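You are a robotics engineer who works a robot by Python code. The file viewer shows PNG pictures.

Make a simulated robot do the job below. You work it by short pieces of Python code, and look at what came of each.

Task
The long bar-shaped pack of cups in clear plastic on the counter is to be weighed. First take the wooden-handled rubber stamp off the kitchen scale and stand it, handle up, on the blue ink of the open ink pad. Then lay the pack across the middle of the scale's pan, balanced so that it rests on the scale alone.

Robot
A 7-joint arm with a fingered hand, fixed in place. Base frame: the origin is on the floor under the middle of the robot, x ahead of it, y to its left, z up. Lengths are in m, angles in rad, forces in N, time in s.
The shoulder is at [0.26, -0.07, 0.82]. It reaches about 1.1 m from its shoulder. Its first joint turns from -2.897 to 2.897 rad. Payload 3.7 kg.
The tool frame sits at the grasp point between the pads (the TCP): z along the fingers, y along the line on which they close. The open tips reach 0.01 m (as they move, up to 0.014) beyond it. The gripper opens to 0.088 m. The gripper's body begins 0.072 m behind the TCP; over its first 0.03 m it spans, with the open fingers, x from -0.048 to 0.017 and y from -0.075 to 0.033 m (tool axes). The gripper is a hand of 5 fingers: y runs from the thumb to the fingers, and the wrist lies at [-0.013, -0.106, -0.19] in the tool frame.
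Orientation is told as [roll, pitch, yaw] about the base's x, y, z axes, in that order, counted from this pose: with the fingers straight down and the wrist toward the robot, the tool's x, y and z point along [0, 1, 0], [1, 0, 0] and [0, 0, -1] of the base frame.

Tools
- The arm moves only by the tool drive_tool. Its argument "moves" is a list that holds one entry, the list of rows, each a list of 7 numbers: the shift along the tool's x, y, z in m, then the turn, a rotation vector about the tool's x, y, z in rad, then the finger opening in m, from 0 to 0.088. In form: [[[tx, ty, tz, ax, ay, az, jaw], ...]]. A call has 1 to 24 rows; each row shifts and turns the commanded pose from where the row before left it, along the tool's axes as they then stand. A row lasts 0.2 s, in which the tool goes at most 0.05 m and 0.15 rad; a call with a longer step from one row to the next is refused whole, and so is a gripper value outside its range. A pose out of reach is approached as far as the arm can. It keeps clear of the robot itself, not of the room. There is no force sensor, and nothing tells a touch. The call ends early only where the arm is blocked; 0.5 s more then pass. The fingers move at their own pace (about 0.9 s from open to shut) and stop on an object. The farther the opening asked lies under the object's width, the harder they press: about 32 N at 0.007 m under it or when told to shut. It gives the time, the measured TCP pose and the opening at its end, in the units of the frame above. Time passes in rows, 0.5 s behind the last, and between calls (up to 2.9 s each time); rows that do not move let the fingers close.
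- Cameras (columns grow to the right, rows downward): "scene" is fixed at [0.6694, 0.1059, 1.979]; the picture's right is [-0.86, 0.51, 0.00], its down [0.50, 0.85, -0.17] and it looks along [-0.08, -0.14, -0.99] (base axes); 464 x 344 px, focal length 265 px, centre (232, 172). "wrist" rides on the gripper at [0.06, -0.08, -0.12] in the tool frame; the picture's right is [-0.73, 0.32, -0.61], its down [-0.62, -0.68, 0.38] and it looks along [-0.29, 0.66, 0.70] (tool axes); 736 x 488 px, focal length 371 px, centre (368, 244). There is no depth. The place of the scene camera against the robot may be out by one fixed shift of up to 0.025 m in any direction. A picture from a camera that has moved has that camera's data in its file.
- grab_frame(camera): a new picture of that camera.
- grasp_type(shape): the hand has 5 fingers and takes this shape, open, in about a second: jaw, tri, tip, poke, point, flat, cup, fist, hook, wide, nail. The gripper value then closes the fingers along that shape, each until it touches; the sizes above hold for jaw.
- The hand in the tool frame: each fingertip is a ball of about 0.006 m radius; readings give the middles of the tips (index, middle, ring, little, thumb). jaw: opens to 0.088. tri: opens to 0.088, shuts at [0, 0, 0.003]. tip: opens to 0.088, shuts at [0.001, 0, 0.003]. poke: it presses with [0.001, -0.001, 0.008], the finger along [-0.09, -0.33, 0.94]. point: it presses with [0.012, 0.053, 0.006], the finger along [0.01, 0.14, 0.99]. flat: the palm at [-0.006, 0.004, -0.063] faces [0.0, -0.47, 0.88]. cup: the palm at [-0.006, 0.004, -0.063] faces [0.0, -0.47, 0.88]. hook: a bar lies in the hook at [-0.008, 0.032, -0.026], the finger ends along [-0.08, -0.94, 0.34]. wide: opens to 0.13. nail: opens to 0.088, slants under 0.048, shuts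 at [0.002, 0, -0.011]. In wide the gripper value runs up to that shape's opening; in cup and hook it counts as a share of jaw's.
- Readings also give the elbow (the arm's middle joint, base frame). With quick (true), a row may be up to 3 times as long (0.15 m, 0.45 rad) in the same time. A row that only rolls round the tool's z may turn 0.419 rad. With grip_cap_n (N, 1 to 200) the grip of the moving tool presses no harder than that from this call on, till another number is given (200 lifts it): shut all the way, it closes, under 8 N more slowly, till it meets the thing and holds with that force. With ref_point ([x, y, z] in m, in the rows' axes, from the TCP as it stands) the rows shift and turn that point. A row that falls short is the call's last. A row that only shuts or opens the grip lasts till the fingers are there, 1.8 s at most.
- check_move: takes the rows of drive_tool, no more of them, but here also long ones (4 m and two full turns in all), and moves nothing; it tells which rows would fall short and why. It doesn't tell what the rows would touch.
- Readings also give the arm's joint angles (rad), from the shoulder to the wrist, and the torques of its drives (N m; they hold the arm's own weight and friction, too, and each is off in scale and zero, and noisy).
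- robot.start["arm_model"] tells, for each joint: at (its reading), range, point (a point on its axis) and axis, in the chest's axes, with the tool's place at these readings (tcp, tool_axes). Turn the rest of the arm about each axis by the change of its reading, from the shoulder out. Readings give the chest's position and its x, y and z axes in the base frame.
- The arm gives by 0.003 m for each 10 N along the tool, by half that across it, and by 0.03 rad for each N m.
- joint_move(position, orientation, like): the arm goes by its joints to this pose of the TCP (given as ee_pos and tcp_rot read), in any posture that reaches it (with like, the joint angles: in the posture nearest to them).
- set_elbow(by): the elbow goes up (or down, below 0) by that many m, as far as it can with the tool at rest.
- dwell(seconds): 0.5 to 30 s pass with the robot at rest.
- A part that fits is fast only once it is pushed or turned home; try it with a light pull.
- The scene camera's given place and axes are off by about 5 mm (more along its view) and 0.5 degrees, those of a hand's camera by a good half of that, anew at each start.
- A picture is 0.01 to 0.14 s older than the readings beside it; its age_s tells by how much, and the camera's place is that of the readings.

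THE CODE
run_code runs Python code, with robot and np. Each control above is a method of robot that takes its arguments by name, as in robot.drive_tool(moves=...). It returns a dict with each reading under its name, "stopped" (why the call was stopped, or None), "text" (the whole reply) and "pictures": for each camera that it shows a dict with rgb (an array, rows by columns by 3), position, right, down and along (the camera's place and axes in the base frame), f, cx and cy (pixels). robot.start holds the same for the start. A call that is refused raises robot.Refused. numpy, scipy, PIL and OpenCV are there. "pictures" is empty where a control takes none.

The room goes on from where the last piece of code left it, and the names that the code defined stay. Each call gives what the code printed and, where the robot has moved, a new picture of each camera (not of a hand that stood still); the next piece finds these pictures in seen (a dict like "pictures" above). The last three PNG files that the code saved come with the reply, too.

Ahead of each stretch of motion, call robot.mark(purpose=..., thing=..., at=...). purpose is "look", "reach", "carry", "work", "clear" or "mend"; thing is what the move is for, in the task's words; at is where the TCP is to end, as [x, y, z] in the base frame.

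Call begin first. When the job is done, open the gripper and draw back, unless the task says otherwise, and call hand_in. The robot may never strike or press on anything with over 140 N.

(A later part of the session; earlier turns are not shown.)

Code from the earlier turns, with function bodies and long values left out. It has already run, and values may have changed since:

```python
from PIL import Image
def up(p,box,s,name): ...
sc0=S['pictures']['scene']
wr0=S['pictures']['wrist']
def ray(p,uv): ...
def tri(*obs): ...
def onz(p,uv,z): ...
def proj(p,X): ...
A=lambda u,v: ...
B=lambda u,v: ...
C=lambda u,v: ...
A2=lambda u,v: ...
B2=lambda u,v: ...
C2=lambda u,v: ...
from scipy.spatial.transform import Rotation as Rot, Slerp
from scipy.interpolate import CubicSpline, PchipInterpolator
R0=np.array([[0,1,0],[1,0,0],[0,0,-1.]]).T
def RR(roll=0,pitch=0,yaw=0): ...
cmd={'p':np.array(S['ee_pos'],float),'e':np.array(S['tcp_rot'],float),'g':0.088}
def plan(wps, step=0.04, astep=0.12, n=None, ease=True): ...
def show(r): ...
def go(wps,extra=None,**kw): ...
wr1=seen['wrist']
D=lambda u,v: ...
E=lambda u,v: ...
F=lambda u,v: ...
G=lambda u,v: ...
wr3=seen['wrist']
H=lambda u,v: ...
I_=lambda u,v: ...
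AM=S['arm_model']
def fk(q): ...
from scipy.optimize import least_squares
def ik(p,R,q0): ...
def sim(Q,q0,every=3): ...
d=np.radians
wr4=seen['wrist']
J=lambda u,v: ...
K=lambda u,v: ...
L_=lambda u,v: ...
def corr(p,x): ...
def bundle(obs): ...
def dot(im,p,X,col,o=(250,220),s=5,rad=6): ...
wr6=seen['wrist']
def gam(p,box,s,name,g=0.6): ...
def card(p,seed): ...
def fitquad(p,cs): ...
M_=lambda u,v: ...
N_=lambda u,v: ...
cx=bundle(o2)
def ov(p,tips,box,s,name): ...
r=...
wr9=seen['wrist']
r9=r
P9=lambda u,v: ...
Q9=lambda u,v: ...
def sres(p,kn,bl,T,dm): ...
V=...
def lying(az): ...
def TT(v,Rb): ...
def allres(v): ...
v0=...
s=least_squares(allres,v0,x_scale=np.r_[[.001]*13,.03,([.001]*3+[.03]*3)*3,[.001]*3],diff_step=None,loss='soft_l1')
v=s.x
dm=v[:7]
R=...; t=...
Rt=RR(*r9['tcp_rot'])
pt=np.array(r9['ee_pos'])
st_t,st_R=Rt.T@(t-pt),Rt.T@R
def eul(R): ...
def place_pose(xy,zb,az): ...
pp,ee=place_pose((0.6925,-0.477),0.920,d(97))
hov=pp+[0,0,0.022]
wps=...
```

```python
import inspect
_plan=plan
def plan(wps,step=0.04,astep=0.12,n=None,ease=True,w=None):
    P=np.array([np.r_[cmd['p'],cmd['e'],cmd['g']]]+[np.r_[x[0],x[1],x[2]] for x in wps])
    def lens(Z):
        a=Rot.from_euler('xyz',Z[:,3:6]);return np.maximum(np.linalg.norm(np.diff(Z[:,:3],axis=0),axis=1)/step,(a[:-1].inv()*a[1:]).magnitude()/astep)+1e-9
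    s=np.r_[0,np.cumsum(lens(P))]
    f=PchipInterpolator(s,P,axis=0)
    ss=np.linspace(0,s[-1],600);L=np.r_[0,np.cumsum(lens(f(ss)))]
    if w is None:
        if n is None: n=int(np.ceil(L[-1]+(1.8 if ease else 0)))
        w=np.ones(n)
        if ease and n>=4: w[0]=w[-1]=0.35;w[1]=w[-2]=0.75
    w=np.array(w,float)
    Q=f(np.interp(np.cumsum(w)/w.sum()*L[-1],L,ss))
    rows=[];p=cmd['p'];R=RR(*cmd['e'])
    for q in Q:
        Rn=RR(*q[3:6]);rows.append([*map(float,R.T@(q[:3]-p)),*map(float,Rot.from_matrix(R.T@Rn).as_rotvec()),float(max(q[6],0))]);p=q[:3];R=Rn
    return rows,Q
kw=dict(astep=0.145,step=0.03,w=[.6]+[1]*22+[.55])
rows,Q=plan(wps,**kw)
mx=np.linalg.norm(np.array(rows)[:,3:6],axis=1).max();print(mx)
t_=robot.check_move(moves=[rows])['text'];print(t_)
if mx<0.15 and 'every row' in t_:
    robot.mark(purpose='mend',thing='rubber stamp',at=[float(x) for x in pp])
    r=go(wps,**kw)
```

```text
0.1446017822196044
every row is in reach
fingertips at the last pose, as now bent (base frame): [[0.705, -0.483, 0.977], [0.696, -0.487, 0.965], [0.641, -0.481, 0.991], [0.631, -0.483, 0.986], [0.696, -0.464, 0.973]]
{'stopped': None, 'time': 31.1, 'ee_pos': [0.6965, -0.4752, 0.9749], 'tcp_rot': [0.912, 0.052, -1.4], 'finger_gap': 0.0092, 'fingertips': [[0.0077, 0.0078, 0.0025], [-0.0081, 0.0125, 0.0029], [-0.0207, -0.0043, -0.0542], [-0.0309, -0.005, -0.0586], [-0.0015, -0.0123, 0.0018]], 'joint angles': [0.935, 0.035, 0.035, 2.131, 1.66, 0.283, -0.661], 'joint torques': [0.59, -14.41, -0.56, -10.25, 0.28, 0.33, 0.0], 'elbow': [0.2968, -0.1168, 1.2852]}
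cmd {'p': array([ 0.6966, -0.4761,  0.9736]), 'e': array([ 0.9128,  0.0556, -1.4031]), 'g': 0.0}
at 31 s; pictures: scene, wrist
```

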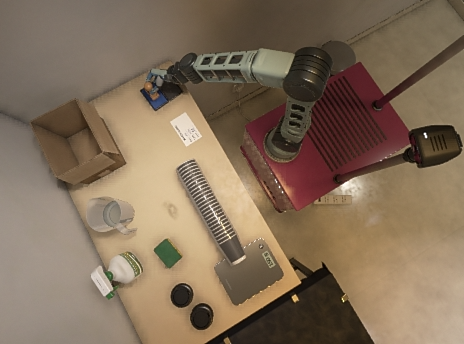

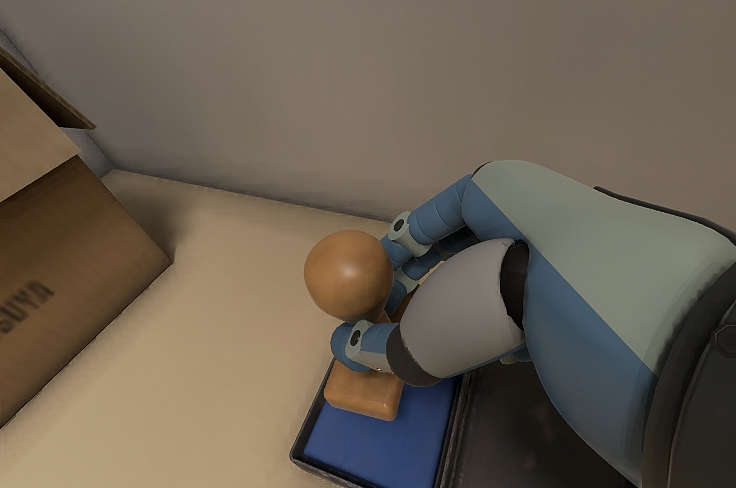

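```python
wr10=seen['wrist'];r10=r
gam(wr10,(240,210,450,430),5,'a.png',0.7)
im=gam(wr10,(270,330,490,488),5,None,0.7)
for X in [(0.7301-.002,-0.5177-.0033,.92),(0.657,-0.4302-.003,.92),(0.7157-.0005,-0.4211-.004,.92)]: dot(im,wr10,X,(0,255,0),o=(270,330))
Image.fromarray(im).save('b.png')
```

```text
at 31 s; pictures: a.png, b.png
```

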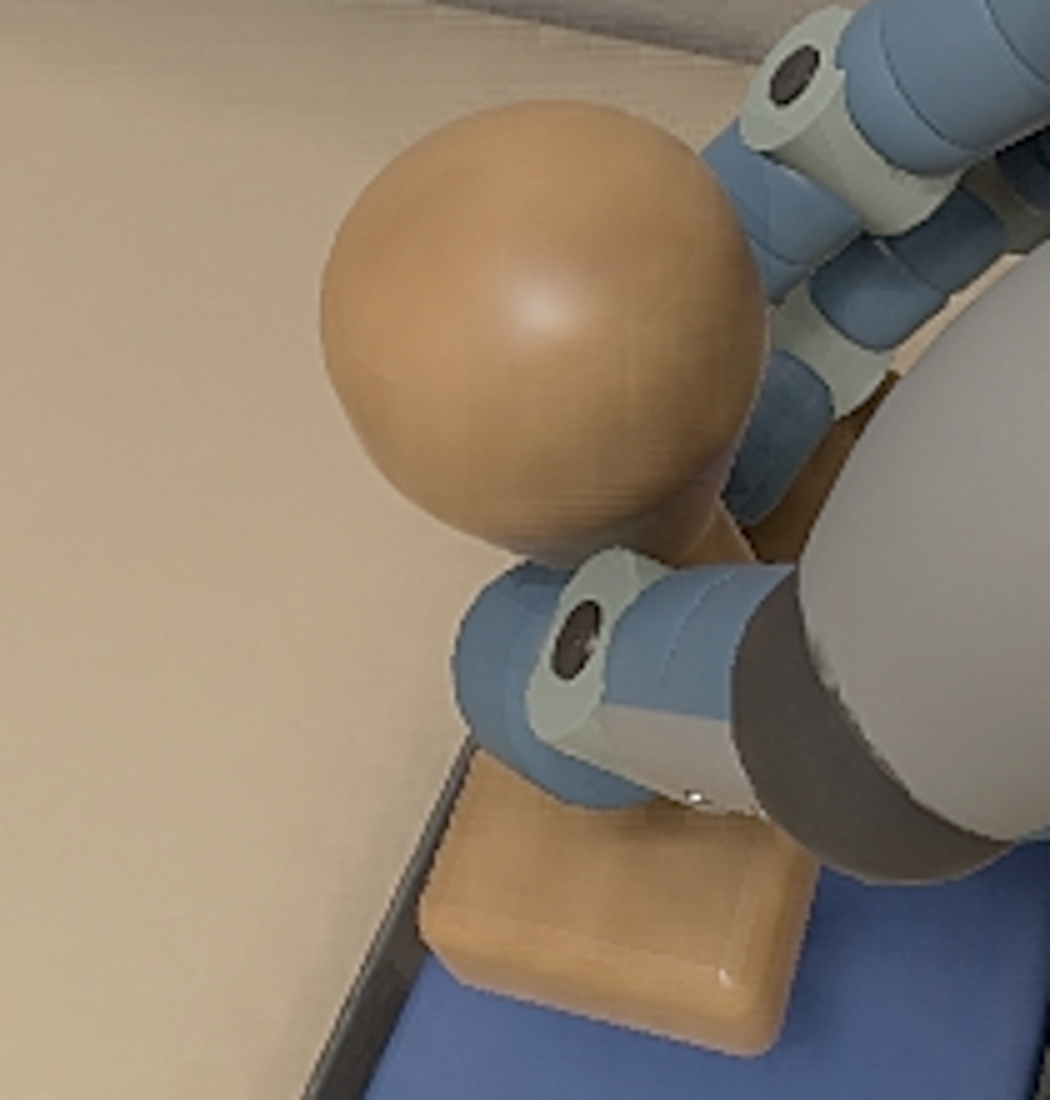

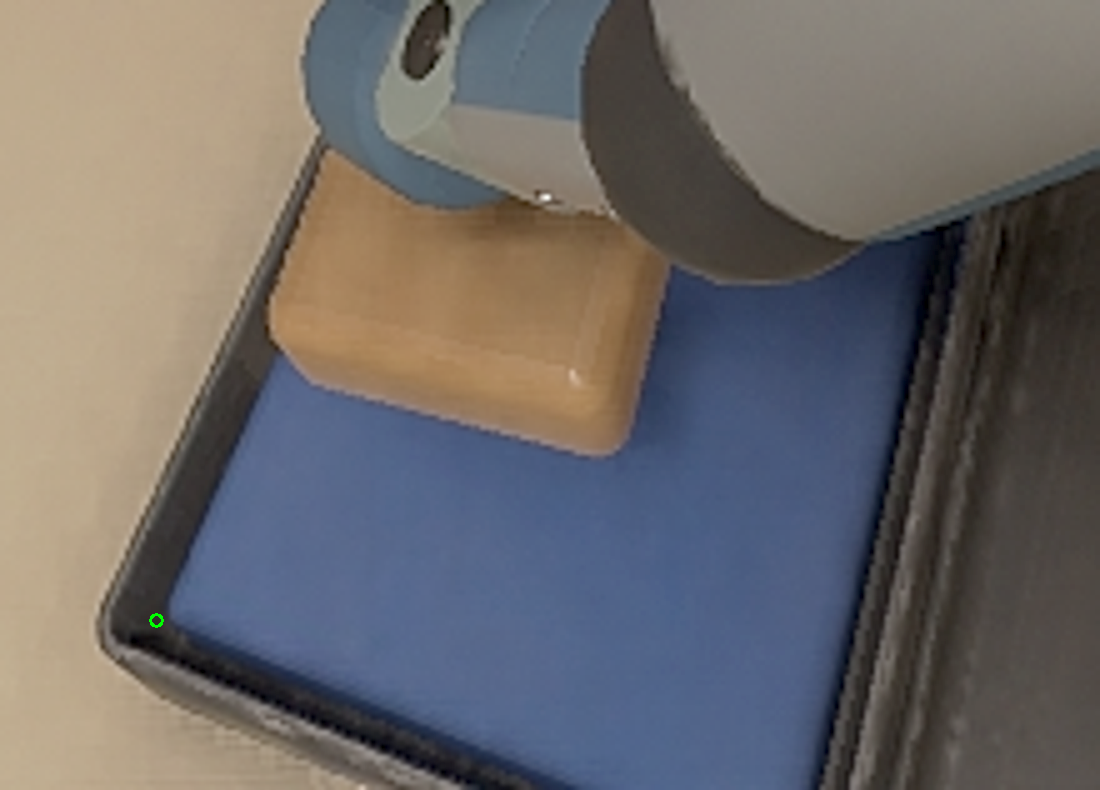

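```python
V[10]=(wr10,[P9(*u) for u in [(560,99),(440,127),(355,205),(320,315),(350,440),(670,128),(742,210),(769,320)]],[P9(*u) for u in [(475,752),(445,835),(419,915),(430,950),(462,985),(600,1020),(745,1056),(780,1030),(800,950),(818,865),(888,372)]])
s=least_squares(lambda v:sres(*V[10],TT(v,Rot.from_rotvec([0,0,d(97)]).as_matrix()),dm)/.0003,[.6925,-.477,.959,0,0,0],x_scale=[.001]*3+[.03]*3,loss='soft_l1')
t,R=TT(s.x,Rot.from_rotvec([0,0,d(97)]).as_matrix());print(s.cost,t,R,np.degrees(s.x[3:]))
Rt=RR(*r10['tcp_rot']);pt=np.array(r10['ee_pos'])
st_t,st_R=Rt.T@(t-pt),Rt.T@R
O=lambda u,v:(270+u/5,330+v/5)
print('ink edges',[onz(wr10,O(*u),.92) for u in [(168,612),(278,352),(925,240),(808,785),(560,780)]])
print(*tri((wr10,O(168,612)),(wr6,M_(552,1035))))
print(*tri((wr10,O(100,630)),(wr6,M_(612,1005))))
pp,ee=place_pose((0.692,-0.477),0.920,d(97));print(pp,np.degrees(ee))
```

```text
1.965661990279909 [ 0.6926 -0.4756  0.9606] [[-0.2046 -0.9785 -0.0248]
 [ 0.9781 -0.2054  0.0352]
 [-0.0396 -0.0171  0.9991]] [-2.078  -1.3359  4.8324]
ink edges [array([ 0.7145, -0.4262,  0.92  ]), array([ 0.718, -0.451,  0.92 ]), array([ 0.6624, -0.4867,  0.92  ]), array([ 0.6559, -0.4391,  0.92  ]), array([ 0.6748, -0.4304,  0.92  ])]
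[ 0.7142 -0.4262  0.9208] [array([-0.0001,  0.0001, -0.    ]), array([ 0.0001, -0.0001,  0.    ])]
[ 0.7183 -0.4216  0.9223] [array([ 0.0003, -0.0004,  0.0002]), array([-0.0003,  0.0004, -0.0002])]
[ 0.6962 -0.4775  0.9507] [ 51.1916   5.2102 -85.1231]
at 31 s; pictures: none, as the robot has not moved
```

```python
pp,ee=place_pose((0.6918,-0.478),0.9203,d(98))
robot.mark(purpose='mend',thing='rubber stamp',at=[float(x) for x in pp])
r=go([(pp+[0,0,0.009],ee,0),(pp,ee,0)],n=6)
```

```text
{'stopped': None, 'time': 32.8, 'ee_pos': [0.6964, -0.4771, 0.9521], 'tcp_rot': [0.895, 0.09, -1.466], 'finger_gap': 0.0092, 'fingertips': [[0.0077, 0.0078, 0.0025], [-0.0078, 0.0115, 0.0024], [-0.0207, -0.0043, -0.0542], [-0.0309, -0.005, -0.0586], [0.0, -0.0132, 0.0016]], 'joint angles': [0.92, 0.056, 0.037, 2.152, 1.744, 0.218, -0.696], 'joint torques': [0.28, -15.65, -0.31, -10.01, 0.23, 0.37, -0.06], 'elbow': [0.3029, -0.124, 1.282]}
cmd {'p': array([ 0.696 , -0.4784,  0.951 ]), 'e': array([ 0.8935,  0.0909, -1.4682]), 'g': 0.0}
at 33 s; pictures: scene, wrist
```

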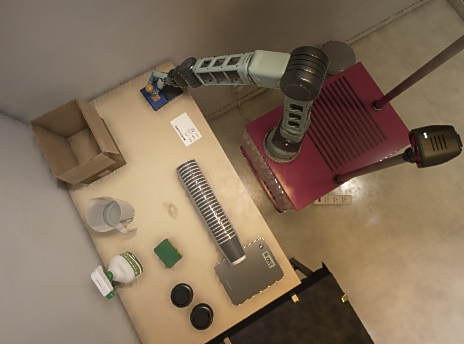

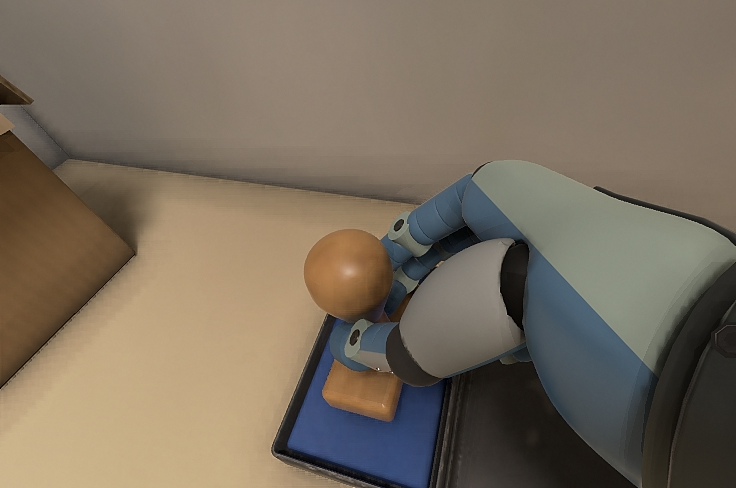

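```python
Rt=RR(*cmd['e']);dn=Rt.T@np.array([0,0,-0.0015])
robot.mark(purpose='clear',thing='rubber stamp',at=[0.645,-0.465,1.005])
pre_rows=[[*map(float,dn),0,0,0,0.0],[0,0,0,0,0,0,0.0],[0,0,0,0,0,0,0.03],[0,0,0,0,0,0,0.064]]
cmd['p']=cmd['p']+[0,0,-0.0015];cmd['g']=0.064
p1=cmd['p']-Rt[:,2]*0.04+[0,0,0.004]
rows,Q=plan([(p1,cmd['e'],0.064),((0.648,-0.468,1.01),cmd['e']+[-0.1,0,0.08],0.075)],step=0.025)
r=robot.drive_tool(moves=[pre_rows+rows]);cmd.update(p=Q[-1,:3].copy(),e=Q[-1,3:6].copy(),g=0.075);show(r)
```

```text
{'stopped': None, 'time': 36.3, 'ee_pos': [0.6496, -0.4687, 1.0117], 'tcp_rot': [0.797, 0.091, -1.388], 'finger_gap': 0.0747, 'fingertips': [[0.0067, 0.0441, 0.0025], [-0.0077, 0.0436, 0.0033], [-0.0211, -0.0049, -0.0475], [-0.0293, -0.007, -0.052], [0.0002, -0.0439, 0.0029]], 'joint angles': [0.974, -0.065, 0.009, 2.087, 0.915, 0.382, -0.003], 'joint torques': [-0.12, -11.96, -0.09, -10.5, 0.36, -0.31, -0.09], 'elbow': [0.2688, -0.0806, 1.2876]}
at 36 s; pictures: scene, wrist
```

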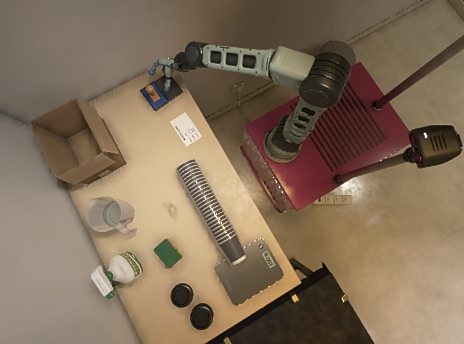

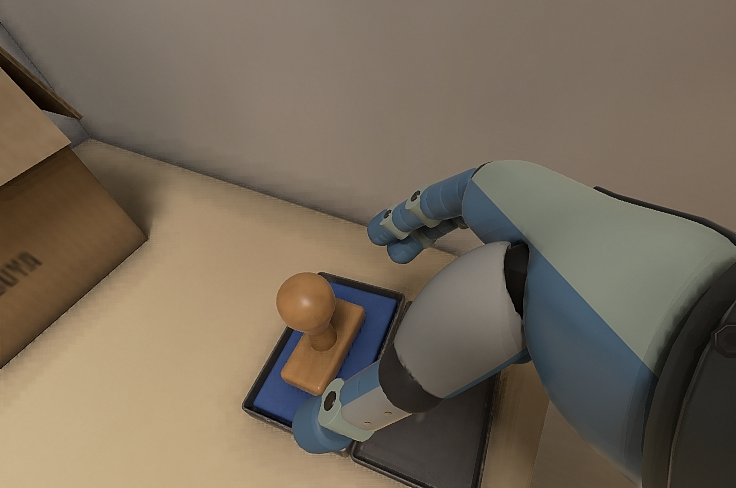

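```python
wr11=seen['wrist'];sc11=seen['scene']
Bp=lambda u,v:(190+u/4,80+v/4)
c0,c4,cs=corr(wr0,cx),corr(wr4,cx),corr(sc0,cx)
ring=[K(*u) for u in [(772,600),(795,540),(852,480),(920,461),(1000,472),(1066,533),(1097,620),(795,688),(860,750)]]
sil=[(c0,Bp(*u)) for u in [(308,455),(450,575),(600,700),(800,868),(466,279),(590,395),(710,515)]]+[(c4,K(*u)) for u in [(850,450),(950,328),(1040,222),(1140,560),(1190,410),(1230,280)]]+[(cs,C2(*u)) for u in [(100,160),(260,445),(438,755),(238,80),(400,368),(572,680)]]
def pres(v):
    a=np.array(v[:3]);ax=np.array([v[3],1,v[4]]);ax/=np.linalg.norm(ax);out=[]
    for uv in ring:
        o,dd=ray(c4,uv);X=o+dd*((a-o)@ax)/(dd@ax);out.append(np.linalg.norm(X-a)-v[5])
    for p,uv in sil:
        o,dd=ray(p,uv);n=np.cross(dd,ax);n/=np.linalg.norm(n);out.append((abs((o-a)@n)-v[5])*(.5 if p is cs else 1))
    o,dd=ray(cs,C2(162,100));X=o+dd*(a[2]+v[5]-o[2])/dd[2];out.append((X[1]-a[1])*.5)
    return np.array(out)
s=least_squares(pres,[.72,-.15,.947,0,.03,.04],x_scale=.01);print(s.x,np.round(s.fun*1000,1))
pk=s.x
print('narrow end',onz(cs,C2(598,893),.985),tri((c0,Bp(128,145)),(cs,C2(598,893))))
print('pan',[onz(cs,A2(*a),0.9195) for a in [(618,115),(850,505),(355,820),(133,410)]])
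up(sc11,(165,150,300,315),7,'a.png')
gam(wr6,(410,0,550,200),6,'b.png',0.8)
```

```text
[ 0.7195 -0.1508  0.9463  0.003   0.0234  0.0386] [ 0.7 -0.7  0.1  0.2  1.1 -0.5 -0.4  0.7  0.8 -1.  -1.3 -2.  -2.7  0.1
  0.1 -1.9  2.2  2.5  1.8  2.3  1.6 -0.7 -0.5 -0.9 -2.1  0.1 -0.4 -1.6
  1.5]
narrow end [0.721  0.2604 0.985 ] (array([0.7226, 0.2687, 0.9519]), [array([-0.0004,  0.0031,  0.0005]), array([ 0.0004, -0.0031, -0.0005])])
pan [array([0.6054, 0.2342, 0.9195]), array([0.6047, 0.3987, 0.9195]), array([0.8193, 0.3998, 0.9195]), array([0.8181, 0.2341, 0.9195])]
at 36 s; pictures: a.png, b.png
```

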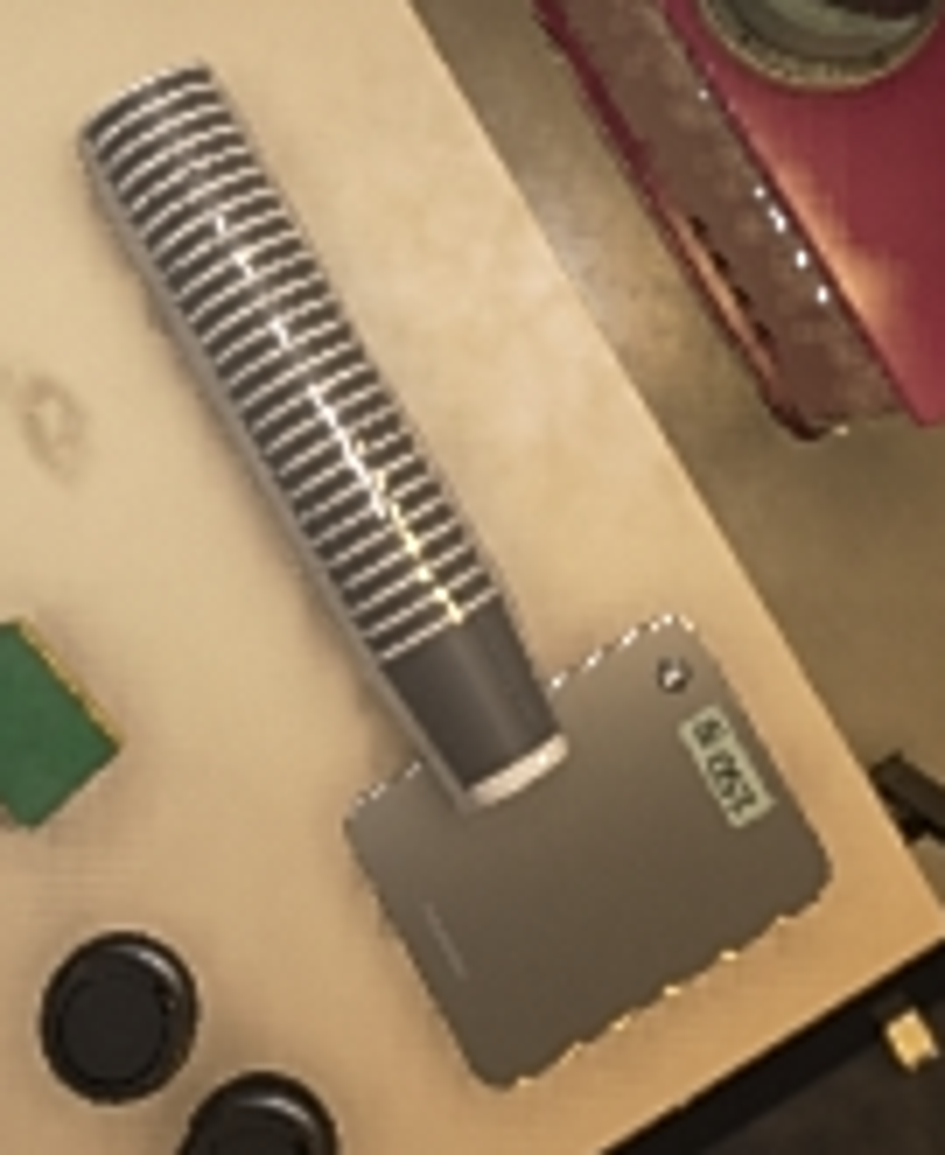

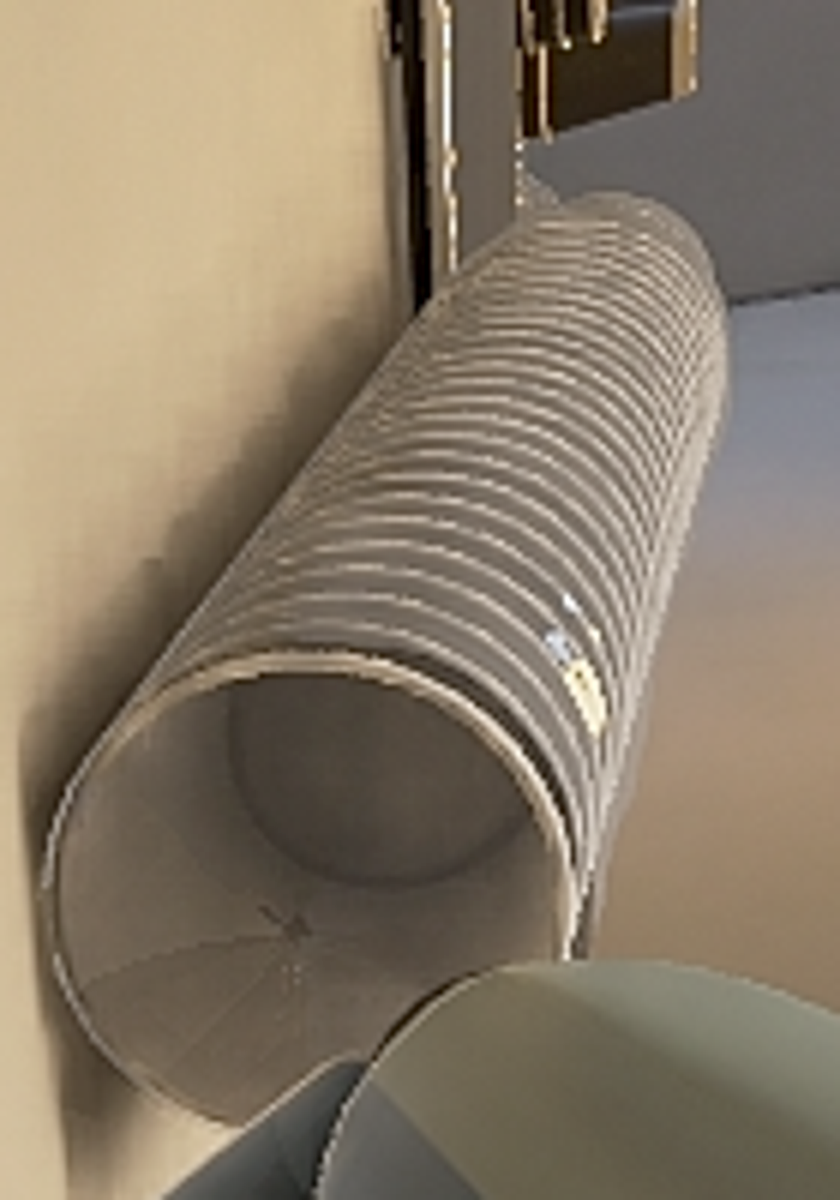

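```python
robot.mark(purpose='reach',thing='pack of cups',at=[0.720,0.057,0.936])
r=robot.grasp_type(shape='wide');show(r);cmd['g']=0.128
wps=[((0.665,-0.36,1.07),(d(34),d(4),d(-58)),0.128),((0.712,-0.04,1.085),(d(6),0,d(-9)),0.124),((0.72,0.057,1.035),(d(1.3),0,0),0.12)]
rows,Q=plan(wps,step=0.042)
t_=robot.check_move(moves=[rows])['text'];print(len(rows),t_)
if 'every row' in t_: r=go(wps,step=0.042)
```

```text
{'stopped': None, 'time': 37.2, 'ee_pos': [0.6499, -0.4686, 1.0116], 'tcp_rot': [0.797, 0.091, -1.387], 'finger_gap': 0.1282, 'fingertips': [[0.0038, 0.0699, -0.0126], [-0.0091, 0.0707, -0.0109], [-0.0235, 0.0631, -0.009], [-0.0395, 0.0579, -0.0229], [-0.0006, -0.07, -0.0125]], 'joint angles': [0.974, -0.065, 0.009, 2.087, 0.918, 0.382, -0.007], 'joint torques': [0.13, -12.28, -0.22, -10.33, 0.16, -0.43, -0.03], 'elbow': [0.2677, -0.0788, 1.2893]}
17 every row is in reach
fingertips at the last pose, as now bent (base frame): [[0.789, 0.062, 1.046], [0.79, 0.048, 1.045], [0.782, 0.034, 1.043], [0.777, 0.018, 1.057], [0.649, 0.056, 1.047]]
{'stopped': None, 'time': 41.8, 'ee_pos': [0.7214, 0.0568, 1.0342], 'tcp_rot': [0.02, -0.001, 0.001], 'finger_gap': 0.121, 'fingertips': [[0.0045, 0.0647, -0.0077], [-0.0087, 0.0663, -0.0064], [-0.0237, 0.0655, -0.0097], [-0.0367, 0.0616, -0.0269], [0.0001, -0.0657, -0.0087]], 'joint angles': [0.731, -0.29, 0.82, 1.997, 0.222, 0.705, 0.023], 'joint torques': [-0.05, -0.37, -3.07, -10.34, 0.06, -0.66, -0.05], 'elbow': [0.2036, 0.0228, 1.2766]}
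cmd {'p': array([0.72 , 0.057, 1.035]), 'e': array([ 0.0227,  0.    , -0.    ]), 'g': 0.11999999999999998}
at 42 s; pictures: scene, wrist
```

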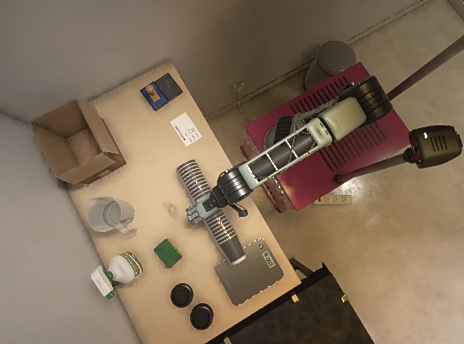

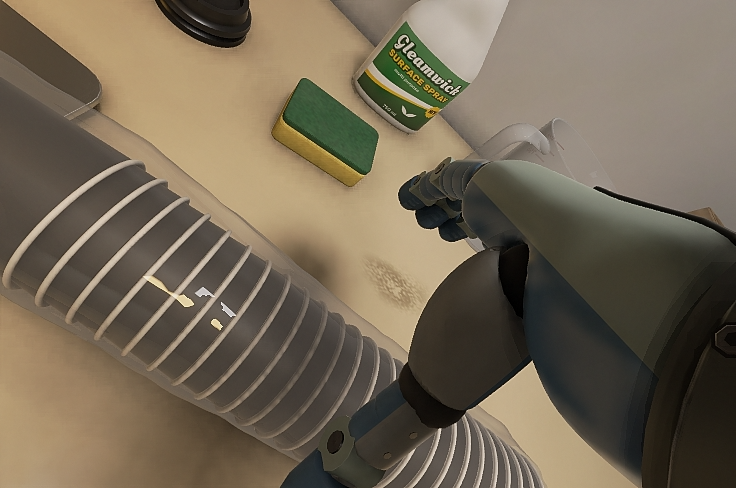

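```python
wr12=seen['wrist'];c12=corr(wr12,cx)
sil+= [(c12,u) for u in [(144,163),(211,217),(271,262),(327,310),(379,347),(3,287),(68,324),(148,371),(220,413),(522,457),(540,478)]]
s=least_squares(pres,pk,x_scale=.01,loss='soft_l1',f_scale=.001);print(s.x,np.round(s.fun*1000,1));pk=s.x
print('axis at .057',pk[0]+pk[3]*(.057-pk[1]),pk[2]+pk[4]*(.057-pk[1]))
im=gam(wr12,(0,60,560,488),2,None,0.8)
ax=np.array([pk[3],1,pk[4]])
for yy in (0.0,0.057,0.11,0.172):
    for a in np.linspace(0,2*np.pi,40): dot(im,c12,pk[:3]+ax*(yy-pk[1])+pk[5]*np.array([np.cos(a),0,np.sin(a)]),(0,255,0),o=(0,60),s=2,rad=1)
Image.fromarray(im).save('a.png')
```

```text
[ 0.7195 -0.1508  0.9461  0.0039  0.0244  0.0388] [ 0.3 -1.1 -0.2  0.   1.  -0.4 -0.3  0.3  0.5 -0.9 -1.2 -2.1 -2.9 -0.4
 -0.3 -2.2  1.9  2.3  1.9  2.2  1.4 -1.1 -0.6 -1.1 -2.3 -0.  -0.4 -1.5
  1.6  0.7  1.2 -1.   0.5  1.   0.5  0.2 -0.1  0.6 -3.6  1.4]
axis at .057 0.7203199258873249 0.9511279135247585
at 42 s; pictures: a.png
```

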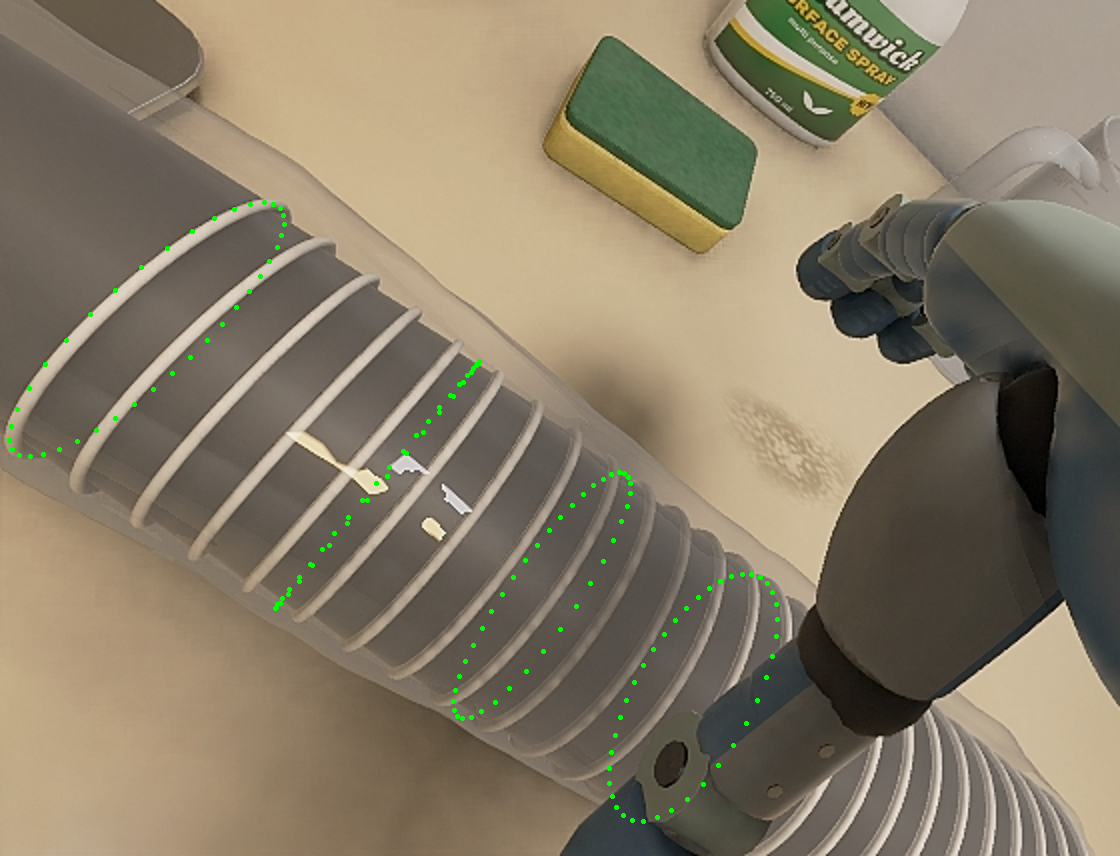

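```python
robot.mark(purpose='reach',thing='pack of cups',at=[0.720,0.057,0.935])
r=go([((0.7197,0.057,0.935),(d(1.4),0,0),0.114)],step=0.028,extra=[[0,0,0,0,0,0,0.114],[0,0,0,0,0,0,0.05],[0,0,0,0,0,0,0.05]],grip_cap_n=20)
```

```text
{'stopped': None, 'time': 44.5, 'ee_pos': [0.7192, 0.0562, 0.9373], 'tcp_rot': [0.02, -0.003, -0.003], 'finger_gap': 0.0947, 'fingertips': [[0.0049, 0.0537, 0.0001], [-0.0092, 0.0386, 0.0047], [-0.0229, 0.0402, -0.0003], [-0.0361, 0.0542, -0.0198], [0.002, -0.06, -0.0043]], 'joint angles': [0.789, -0.23, 0.948, 2.189, 0.175, 0.447, 0.084], 'joint torques': [-1.25, 0.04, -0.99, -5.48, 0.04, 0.98, -0.19], 'elbow': [0.2269, 0.0139, 1.278]}
cmd {'p': array([0.7197, 0.057 , 0.935 ]), 'e': array([0.0244, 0.    , 0.    ]), 'g': 0.05}
at 44 s; pictures: scene, wrist
```

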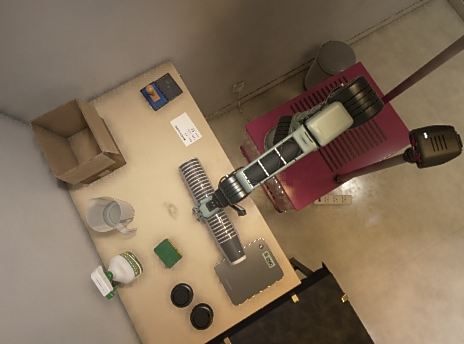

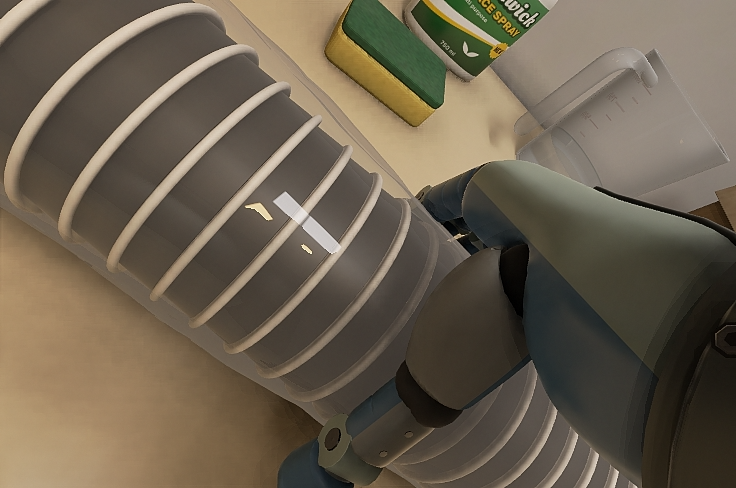

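```python
wr13=seen['wrist'];r13=r
def jac(q):
    p,R,P=fk(q);T=np.eye(3);Jm=[]
    for a,ax,qq,pt_ in zip(AM['at'],AM['axis'],q,P):
        ax=np.array(ax)/np.linalg.norm(ax);w=T@ax;Jm.append(np.r_[np.cross(w,p-pt_),w]);T=T@Rot.from_rotvec(ax*(qq-a)).as_matrix()
    return np.array(Jm).T
print(jac(r['joint angles'])[:3])
gam(wr13,(240,120,600,488),3,'a.png',0.55)
gam(wr13,(0,0,460,430),2,'b.png',0.8)
```

```text
[[ 0.1267  0.0836 -0.1041 -0.3233 -0.001  -0.188   0.0101]
 [-0.4586 -0.0841  0.4655 -0.1402  0.1194 -0.0157  0.0295]
 [ 0.0001 -0.2333 -0.0946 -0.4854  0.0097 -0.1076  0.0082]]
at 44 s; pictures: a.png, b.png
```

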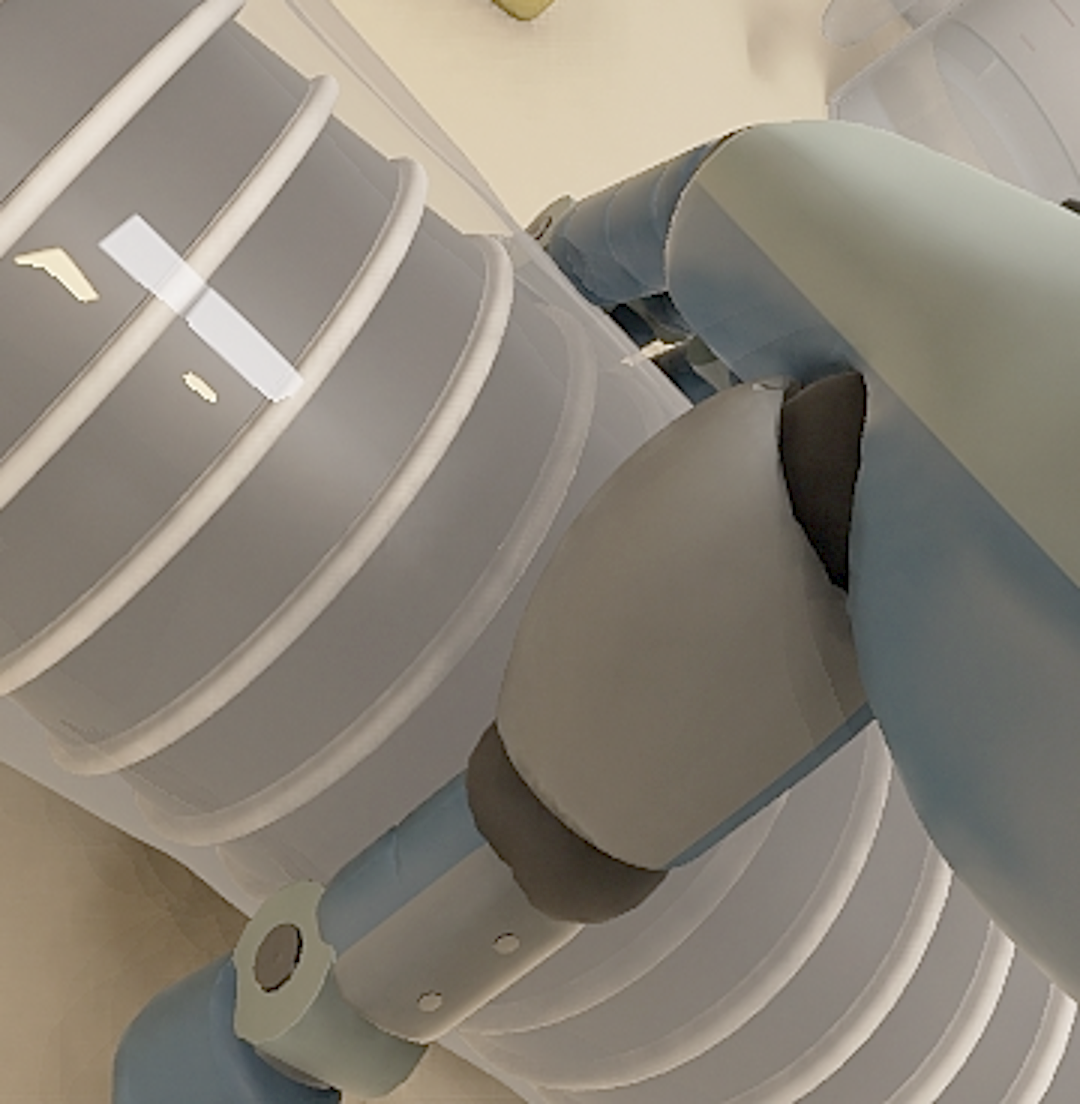

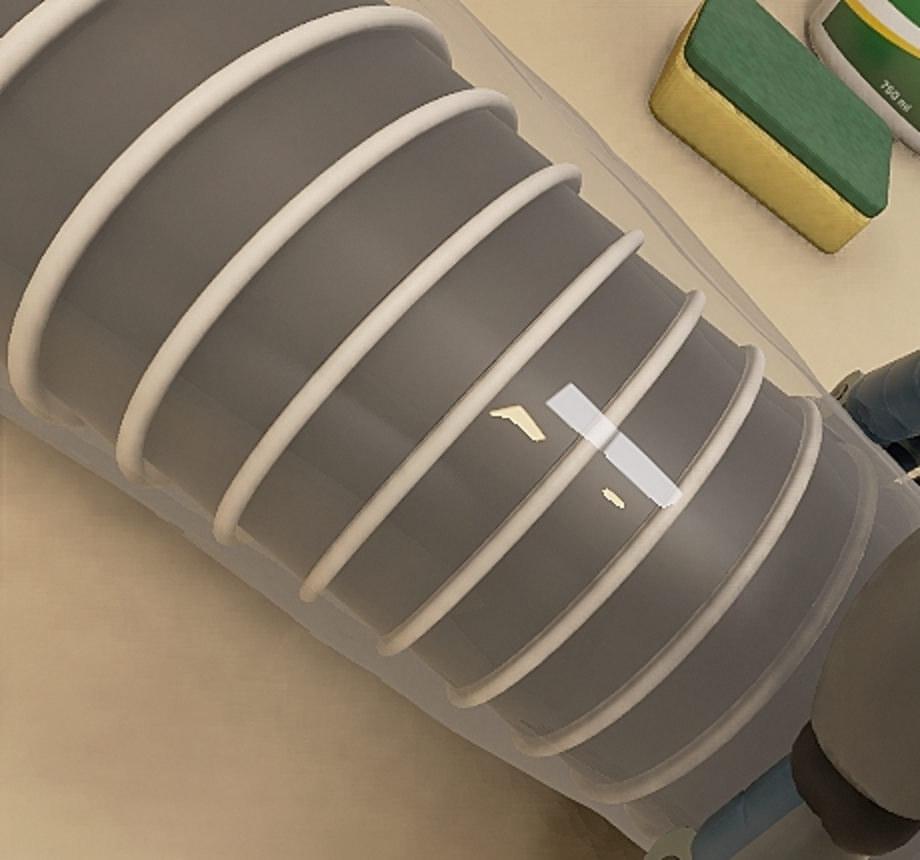

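```python
def fitpack(p,pts,r_,rad=0.0388):
    p=corr(p,cx);Rt=RR(*r_['tcp_rot']);pt=np.array(r_['ee_pos'])
    def f(v):
        a=np.array([v[0],pt[1],v[1]]);ax=np.array([v[2],1,v[3]]);ax/=np.linalg.norm(ax);out=[]
        for uv in pts:
            o,dd=ray(p,uv);n=np.cross(dd,ax);n/=np.linalg.norm(n);out.append(abs((o-a)@n)-rad)
        return np.array(out)
    s=least_squares(f,[pt[0],pt[2]+.013,0,0.02],x_scale=.01);v=s.x
    print('axis x,z,slopes',v,'in tool',Rt.T@(np.array([v[0],pt[1],v[1]])-pt),np.round(s.fun*1000,1));return v
pts13=[(u/2,v/2) for u,v in [(432,20),(508,97),(576,168),(641,233),(702,293),(760,349),(816,400),(20,405),(124,474),(218,542),(303,600),(380,653),(452,703),(522,750)]]
v=fitpack(wr13,pts13,r13)
```

```text
axis x,z,slopes [0.7126 0.9532 0.0261 0.0312] in tool [ 0.0003 -0.0066 -0.0159] [ 0.3  0.1 -0.2 -0.3 -0.3 -0.1  0.5  0.1 -0.2  0.1  0.   0.   0.1 -0.1]
at 44 s; pictures: none, as the robot has not moved
```

```python
robot.mark(purpose='mend',thing='pack of cups',at=[0.715,0.057,0.944])
cmd['g']=0.108
r=go([((0.7145,0.057,0.9445),(d(1.5),0,d(-1.2)),0.108)],n=3,extra=[[0,0,0,0,0,0,0.108],[0,0,0,0,0,0,0.05],[0,0,0,0,0,0,0.05]],grip_cap_n=20)
```

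```text
{'stopped': None, 'time': 46.8, 'ee_pos': [0.7141, 0.0563, 0.9458], 'tcp_rot': [0.022, 0.003, -0.022], 'finger_gap': 0.0741, 'fingertips': [[0.0049, 0.0474, 0.003], [-0.0088, 0.0403, 0.0035], [-0.0229, 0.0411, -0.0002], [-0.0364, 0.0457, -0.0144], [-0.0011, -0.0486, 0.0014]], 'joint angles': [0.777, -0.255, 0.927, 2.183, 0.19, 0.482, 0.089], 'joint torques': [-0.29, 0.97, -2.17, -8.78, 0.22, -0.55, 0.1], 'elbow': [0.2156, 0.0202, 1.2787]}
cmd {'p': array([0.7145, 0.057 , 0.9445]), 'e': array([ 0.0262,  0.    , -0.0209]), 'g': 0.05}
at 47 s; pictures: scene, wrist
```

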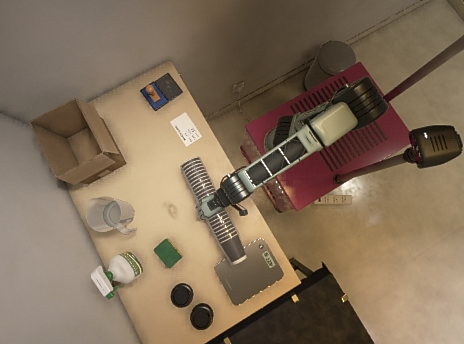

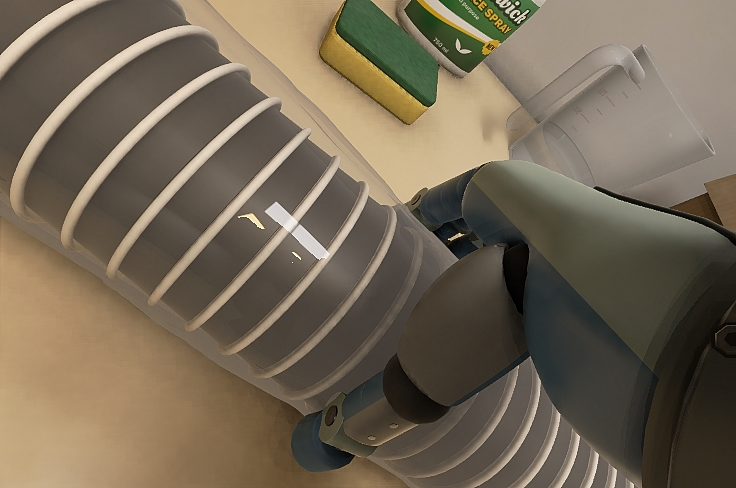

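```python
wr14=seen['wrist'];r14=r
robot.mark(purpose='carry',thing='pack of cups',at=[0.715,0.317,0.953])
r=go([((0.7145,0.062,0.983),(0,0,d(-0.5)),0.05)],n=5)
```

```text
{'stopped': None, 'time': 48.2, 'ee_pos': [0.7133, 0.0625, 0.9814], 'tcp_rot': [0.001, 0.001, -0.008], 'finger_gap': 0.0738, 'fingertips': [[0.0046, 0.046, 0.0028], [-0.0088, 0.0403, 0.0035], [-0.0225, 0.0395, 0.0009], [-0.0361, 0.0492, -0.0167], [0.0007, -0.0506, 0.0016]], 'joint angles': [0.75, -0.284, 0.89, 2.108, 0.188, 0.579, 0.075], 'joint torques': [-0.21, -0.45, -3.3, -11.5, 0.03, -0.94, -0.03], 'elbow': [0.2056, 0.0284, 1.273]}
cmd {'p': array([0.7145, 0.062 , 0.983 ]), 'e': array([ 0.    ,  0.    , -0.0087]), 'g': 0.05}
at 48 s; pictures: scene, wrist
```

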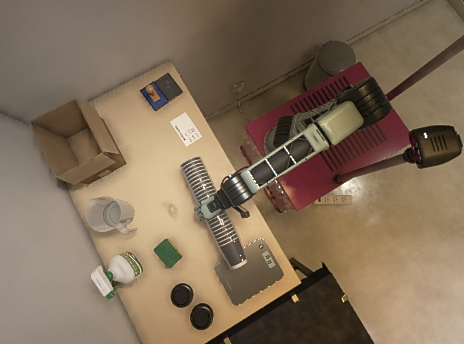

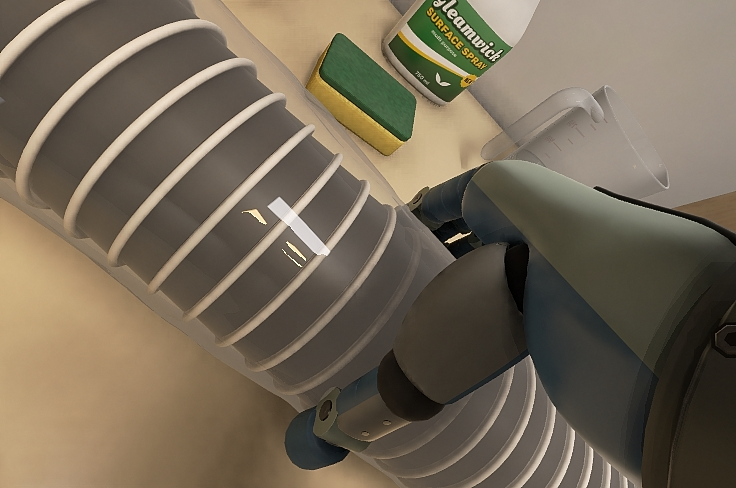

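```python
wr15=seen['wrist'];r15=r;sc15=seen['scene']
gam(wr15,(0,0,460,430),3,'b.png',0.8)
up(sc15,(165,150,300,315),7,'a.png')
```

```text
at 48 s; pictures: b.png, a.png
```

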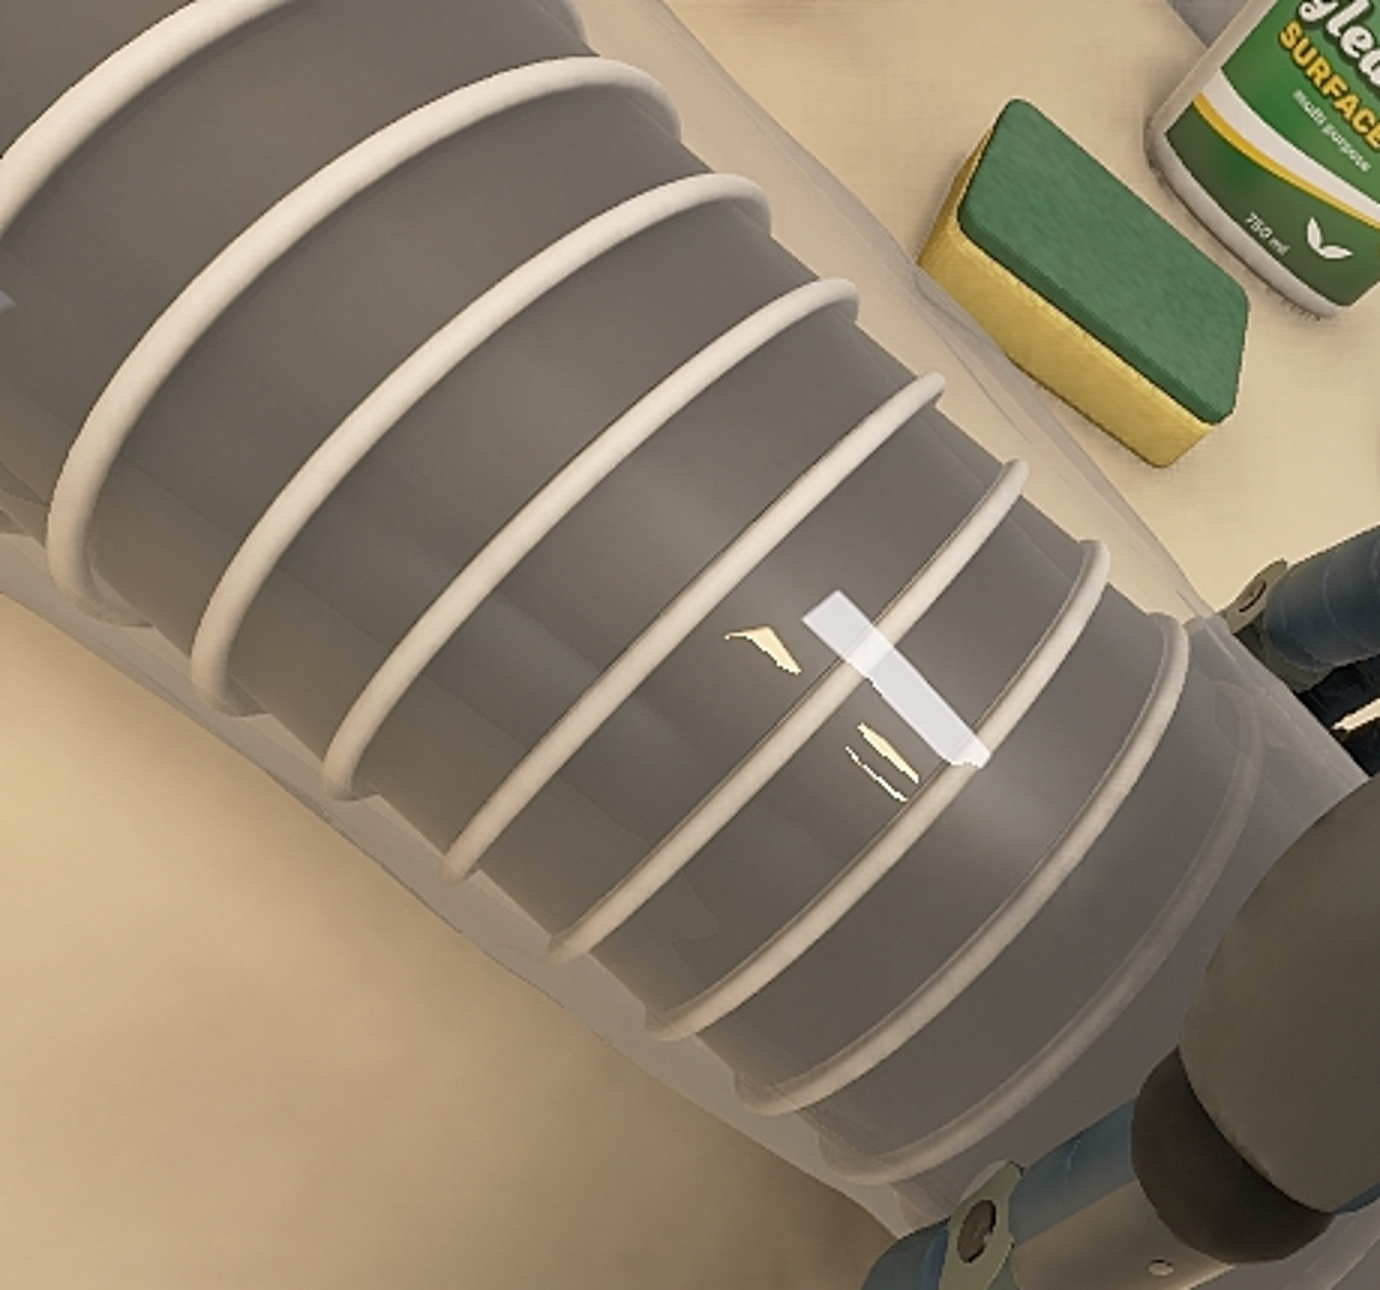

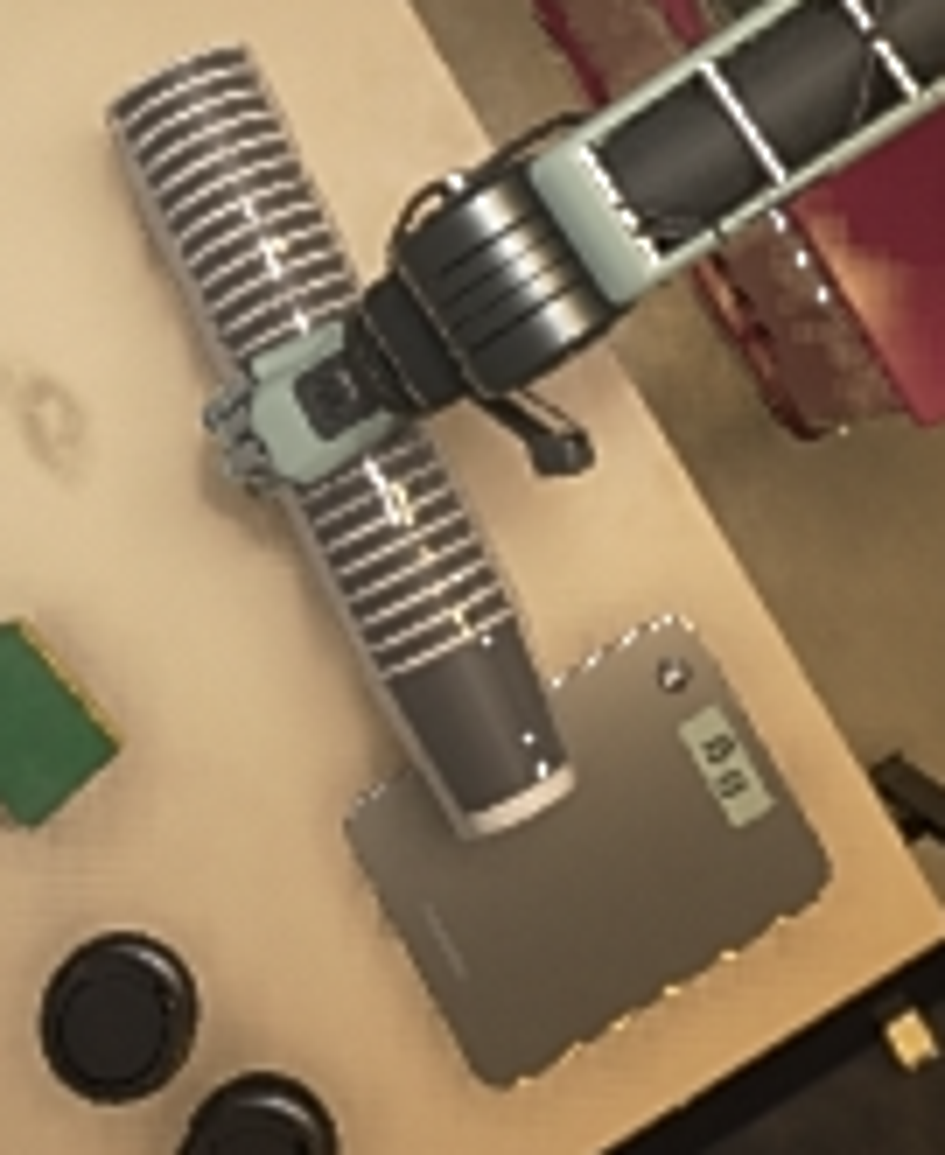

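```python
pts15=[(u/3,v/3) for u,v in [(660,80),(757,185),(852,285),(941,376),(1024,464),(1104,544),(1180,618),(75,605),(205,703),(330,794),(447,881),(553,961),(652,1035),(745,1103)]]
v=fitpack(wr15,pts15,r15)
W=lambda u,v:(165+u/7,150+v/7)
c=corr(sc15,cx)
e1=onz(c,W(178,68),v[1]+.039);e2=onz(c,W(528,820),v[1]+.028)
print(e1,e2,(e1+e2)/2,[onz(c,W(*u),v[1]) for u in [(110,110),(246,45),(468,838),(577,780)]])
```

```text
axis x,z,slopes [0.7099 0.9904 0.0617 0.0297] in tool [-0.     -0.0034 -0.009 ] [ 0.3 -0.  -0.2 -0.1 -0.3 -0.1  0.3 -0.   0.1 -0.1 -0.1  0.   0.1 -0. ]
[ 0.6923 -0.1358  1.0294] [0.7263 0.2718 1.0184] [0.7093 0.068  1.0239] [array([ 0.7354, -0.1443,  0.9904]), array([ 0.6562, -0.1387,  0.9904]), array([0.7582, 0.2689, 0.9904]), array([0.6972, 0.2726, 0.9904])]
at 48 s; pictures: none, as the robot has not moved
```

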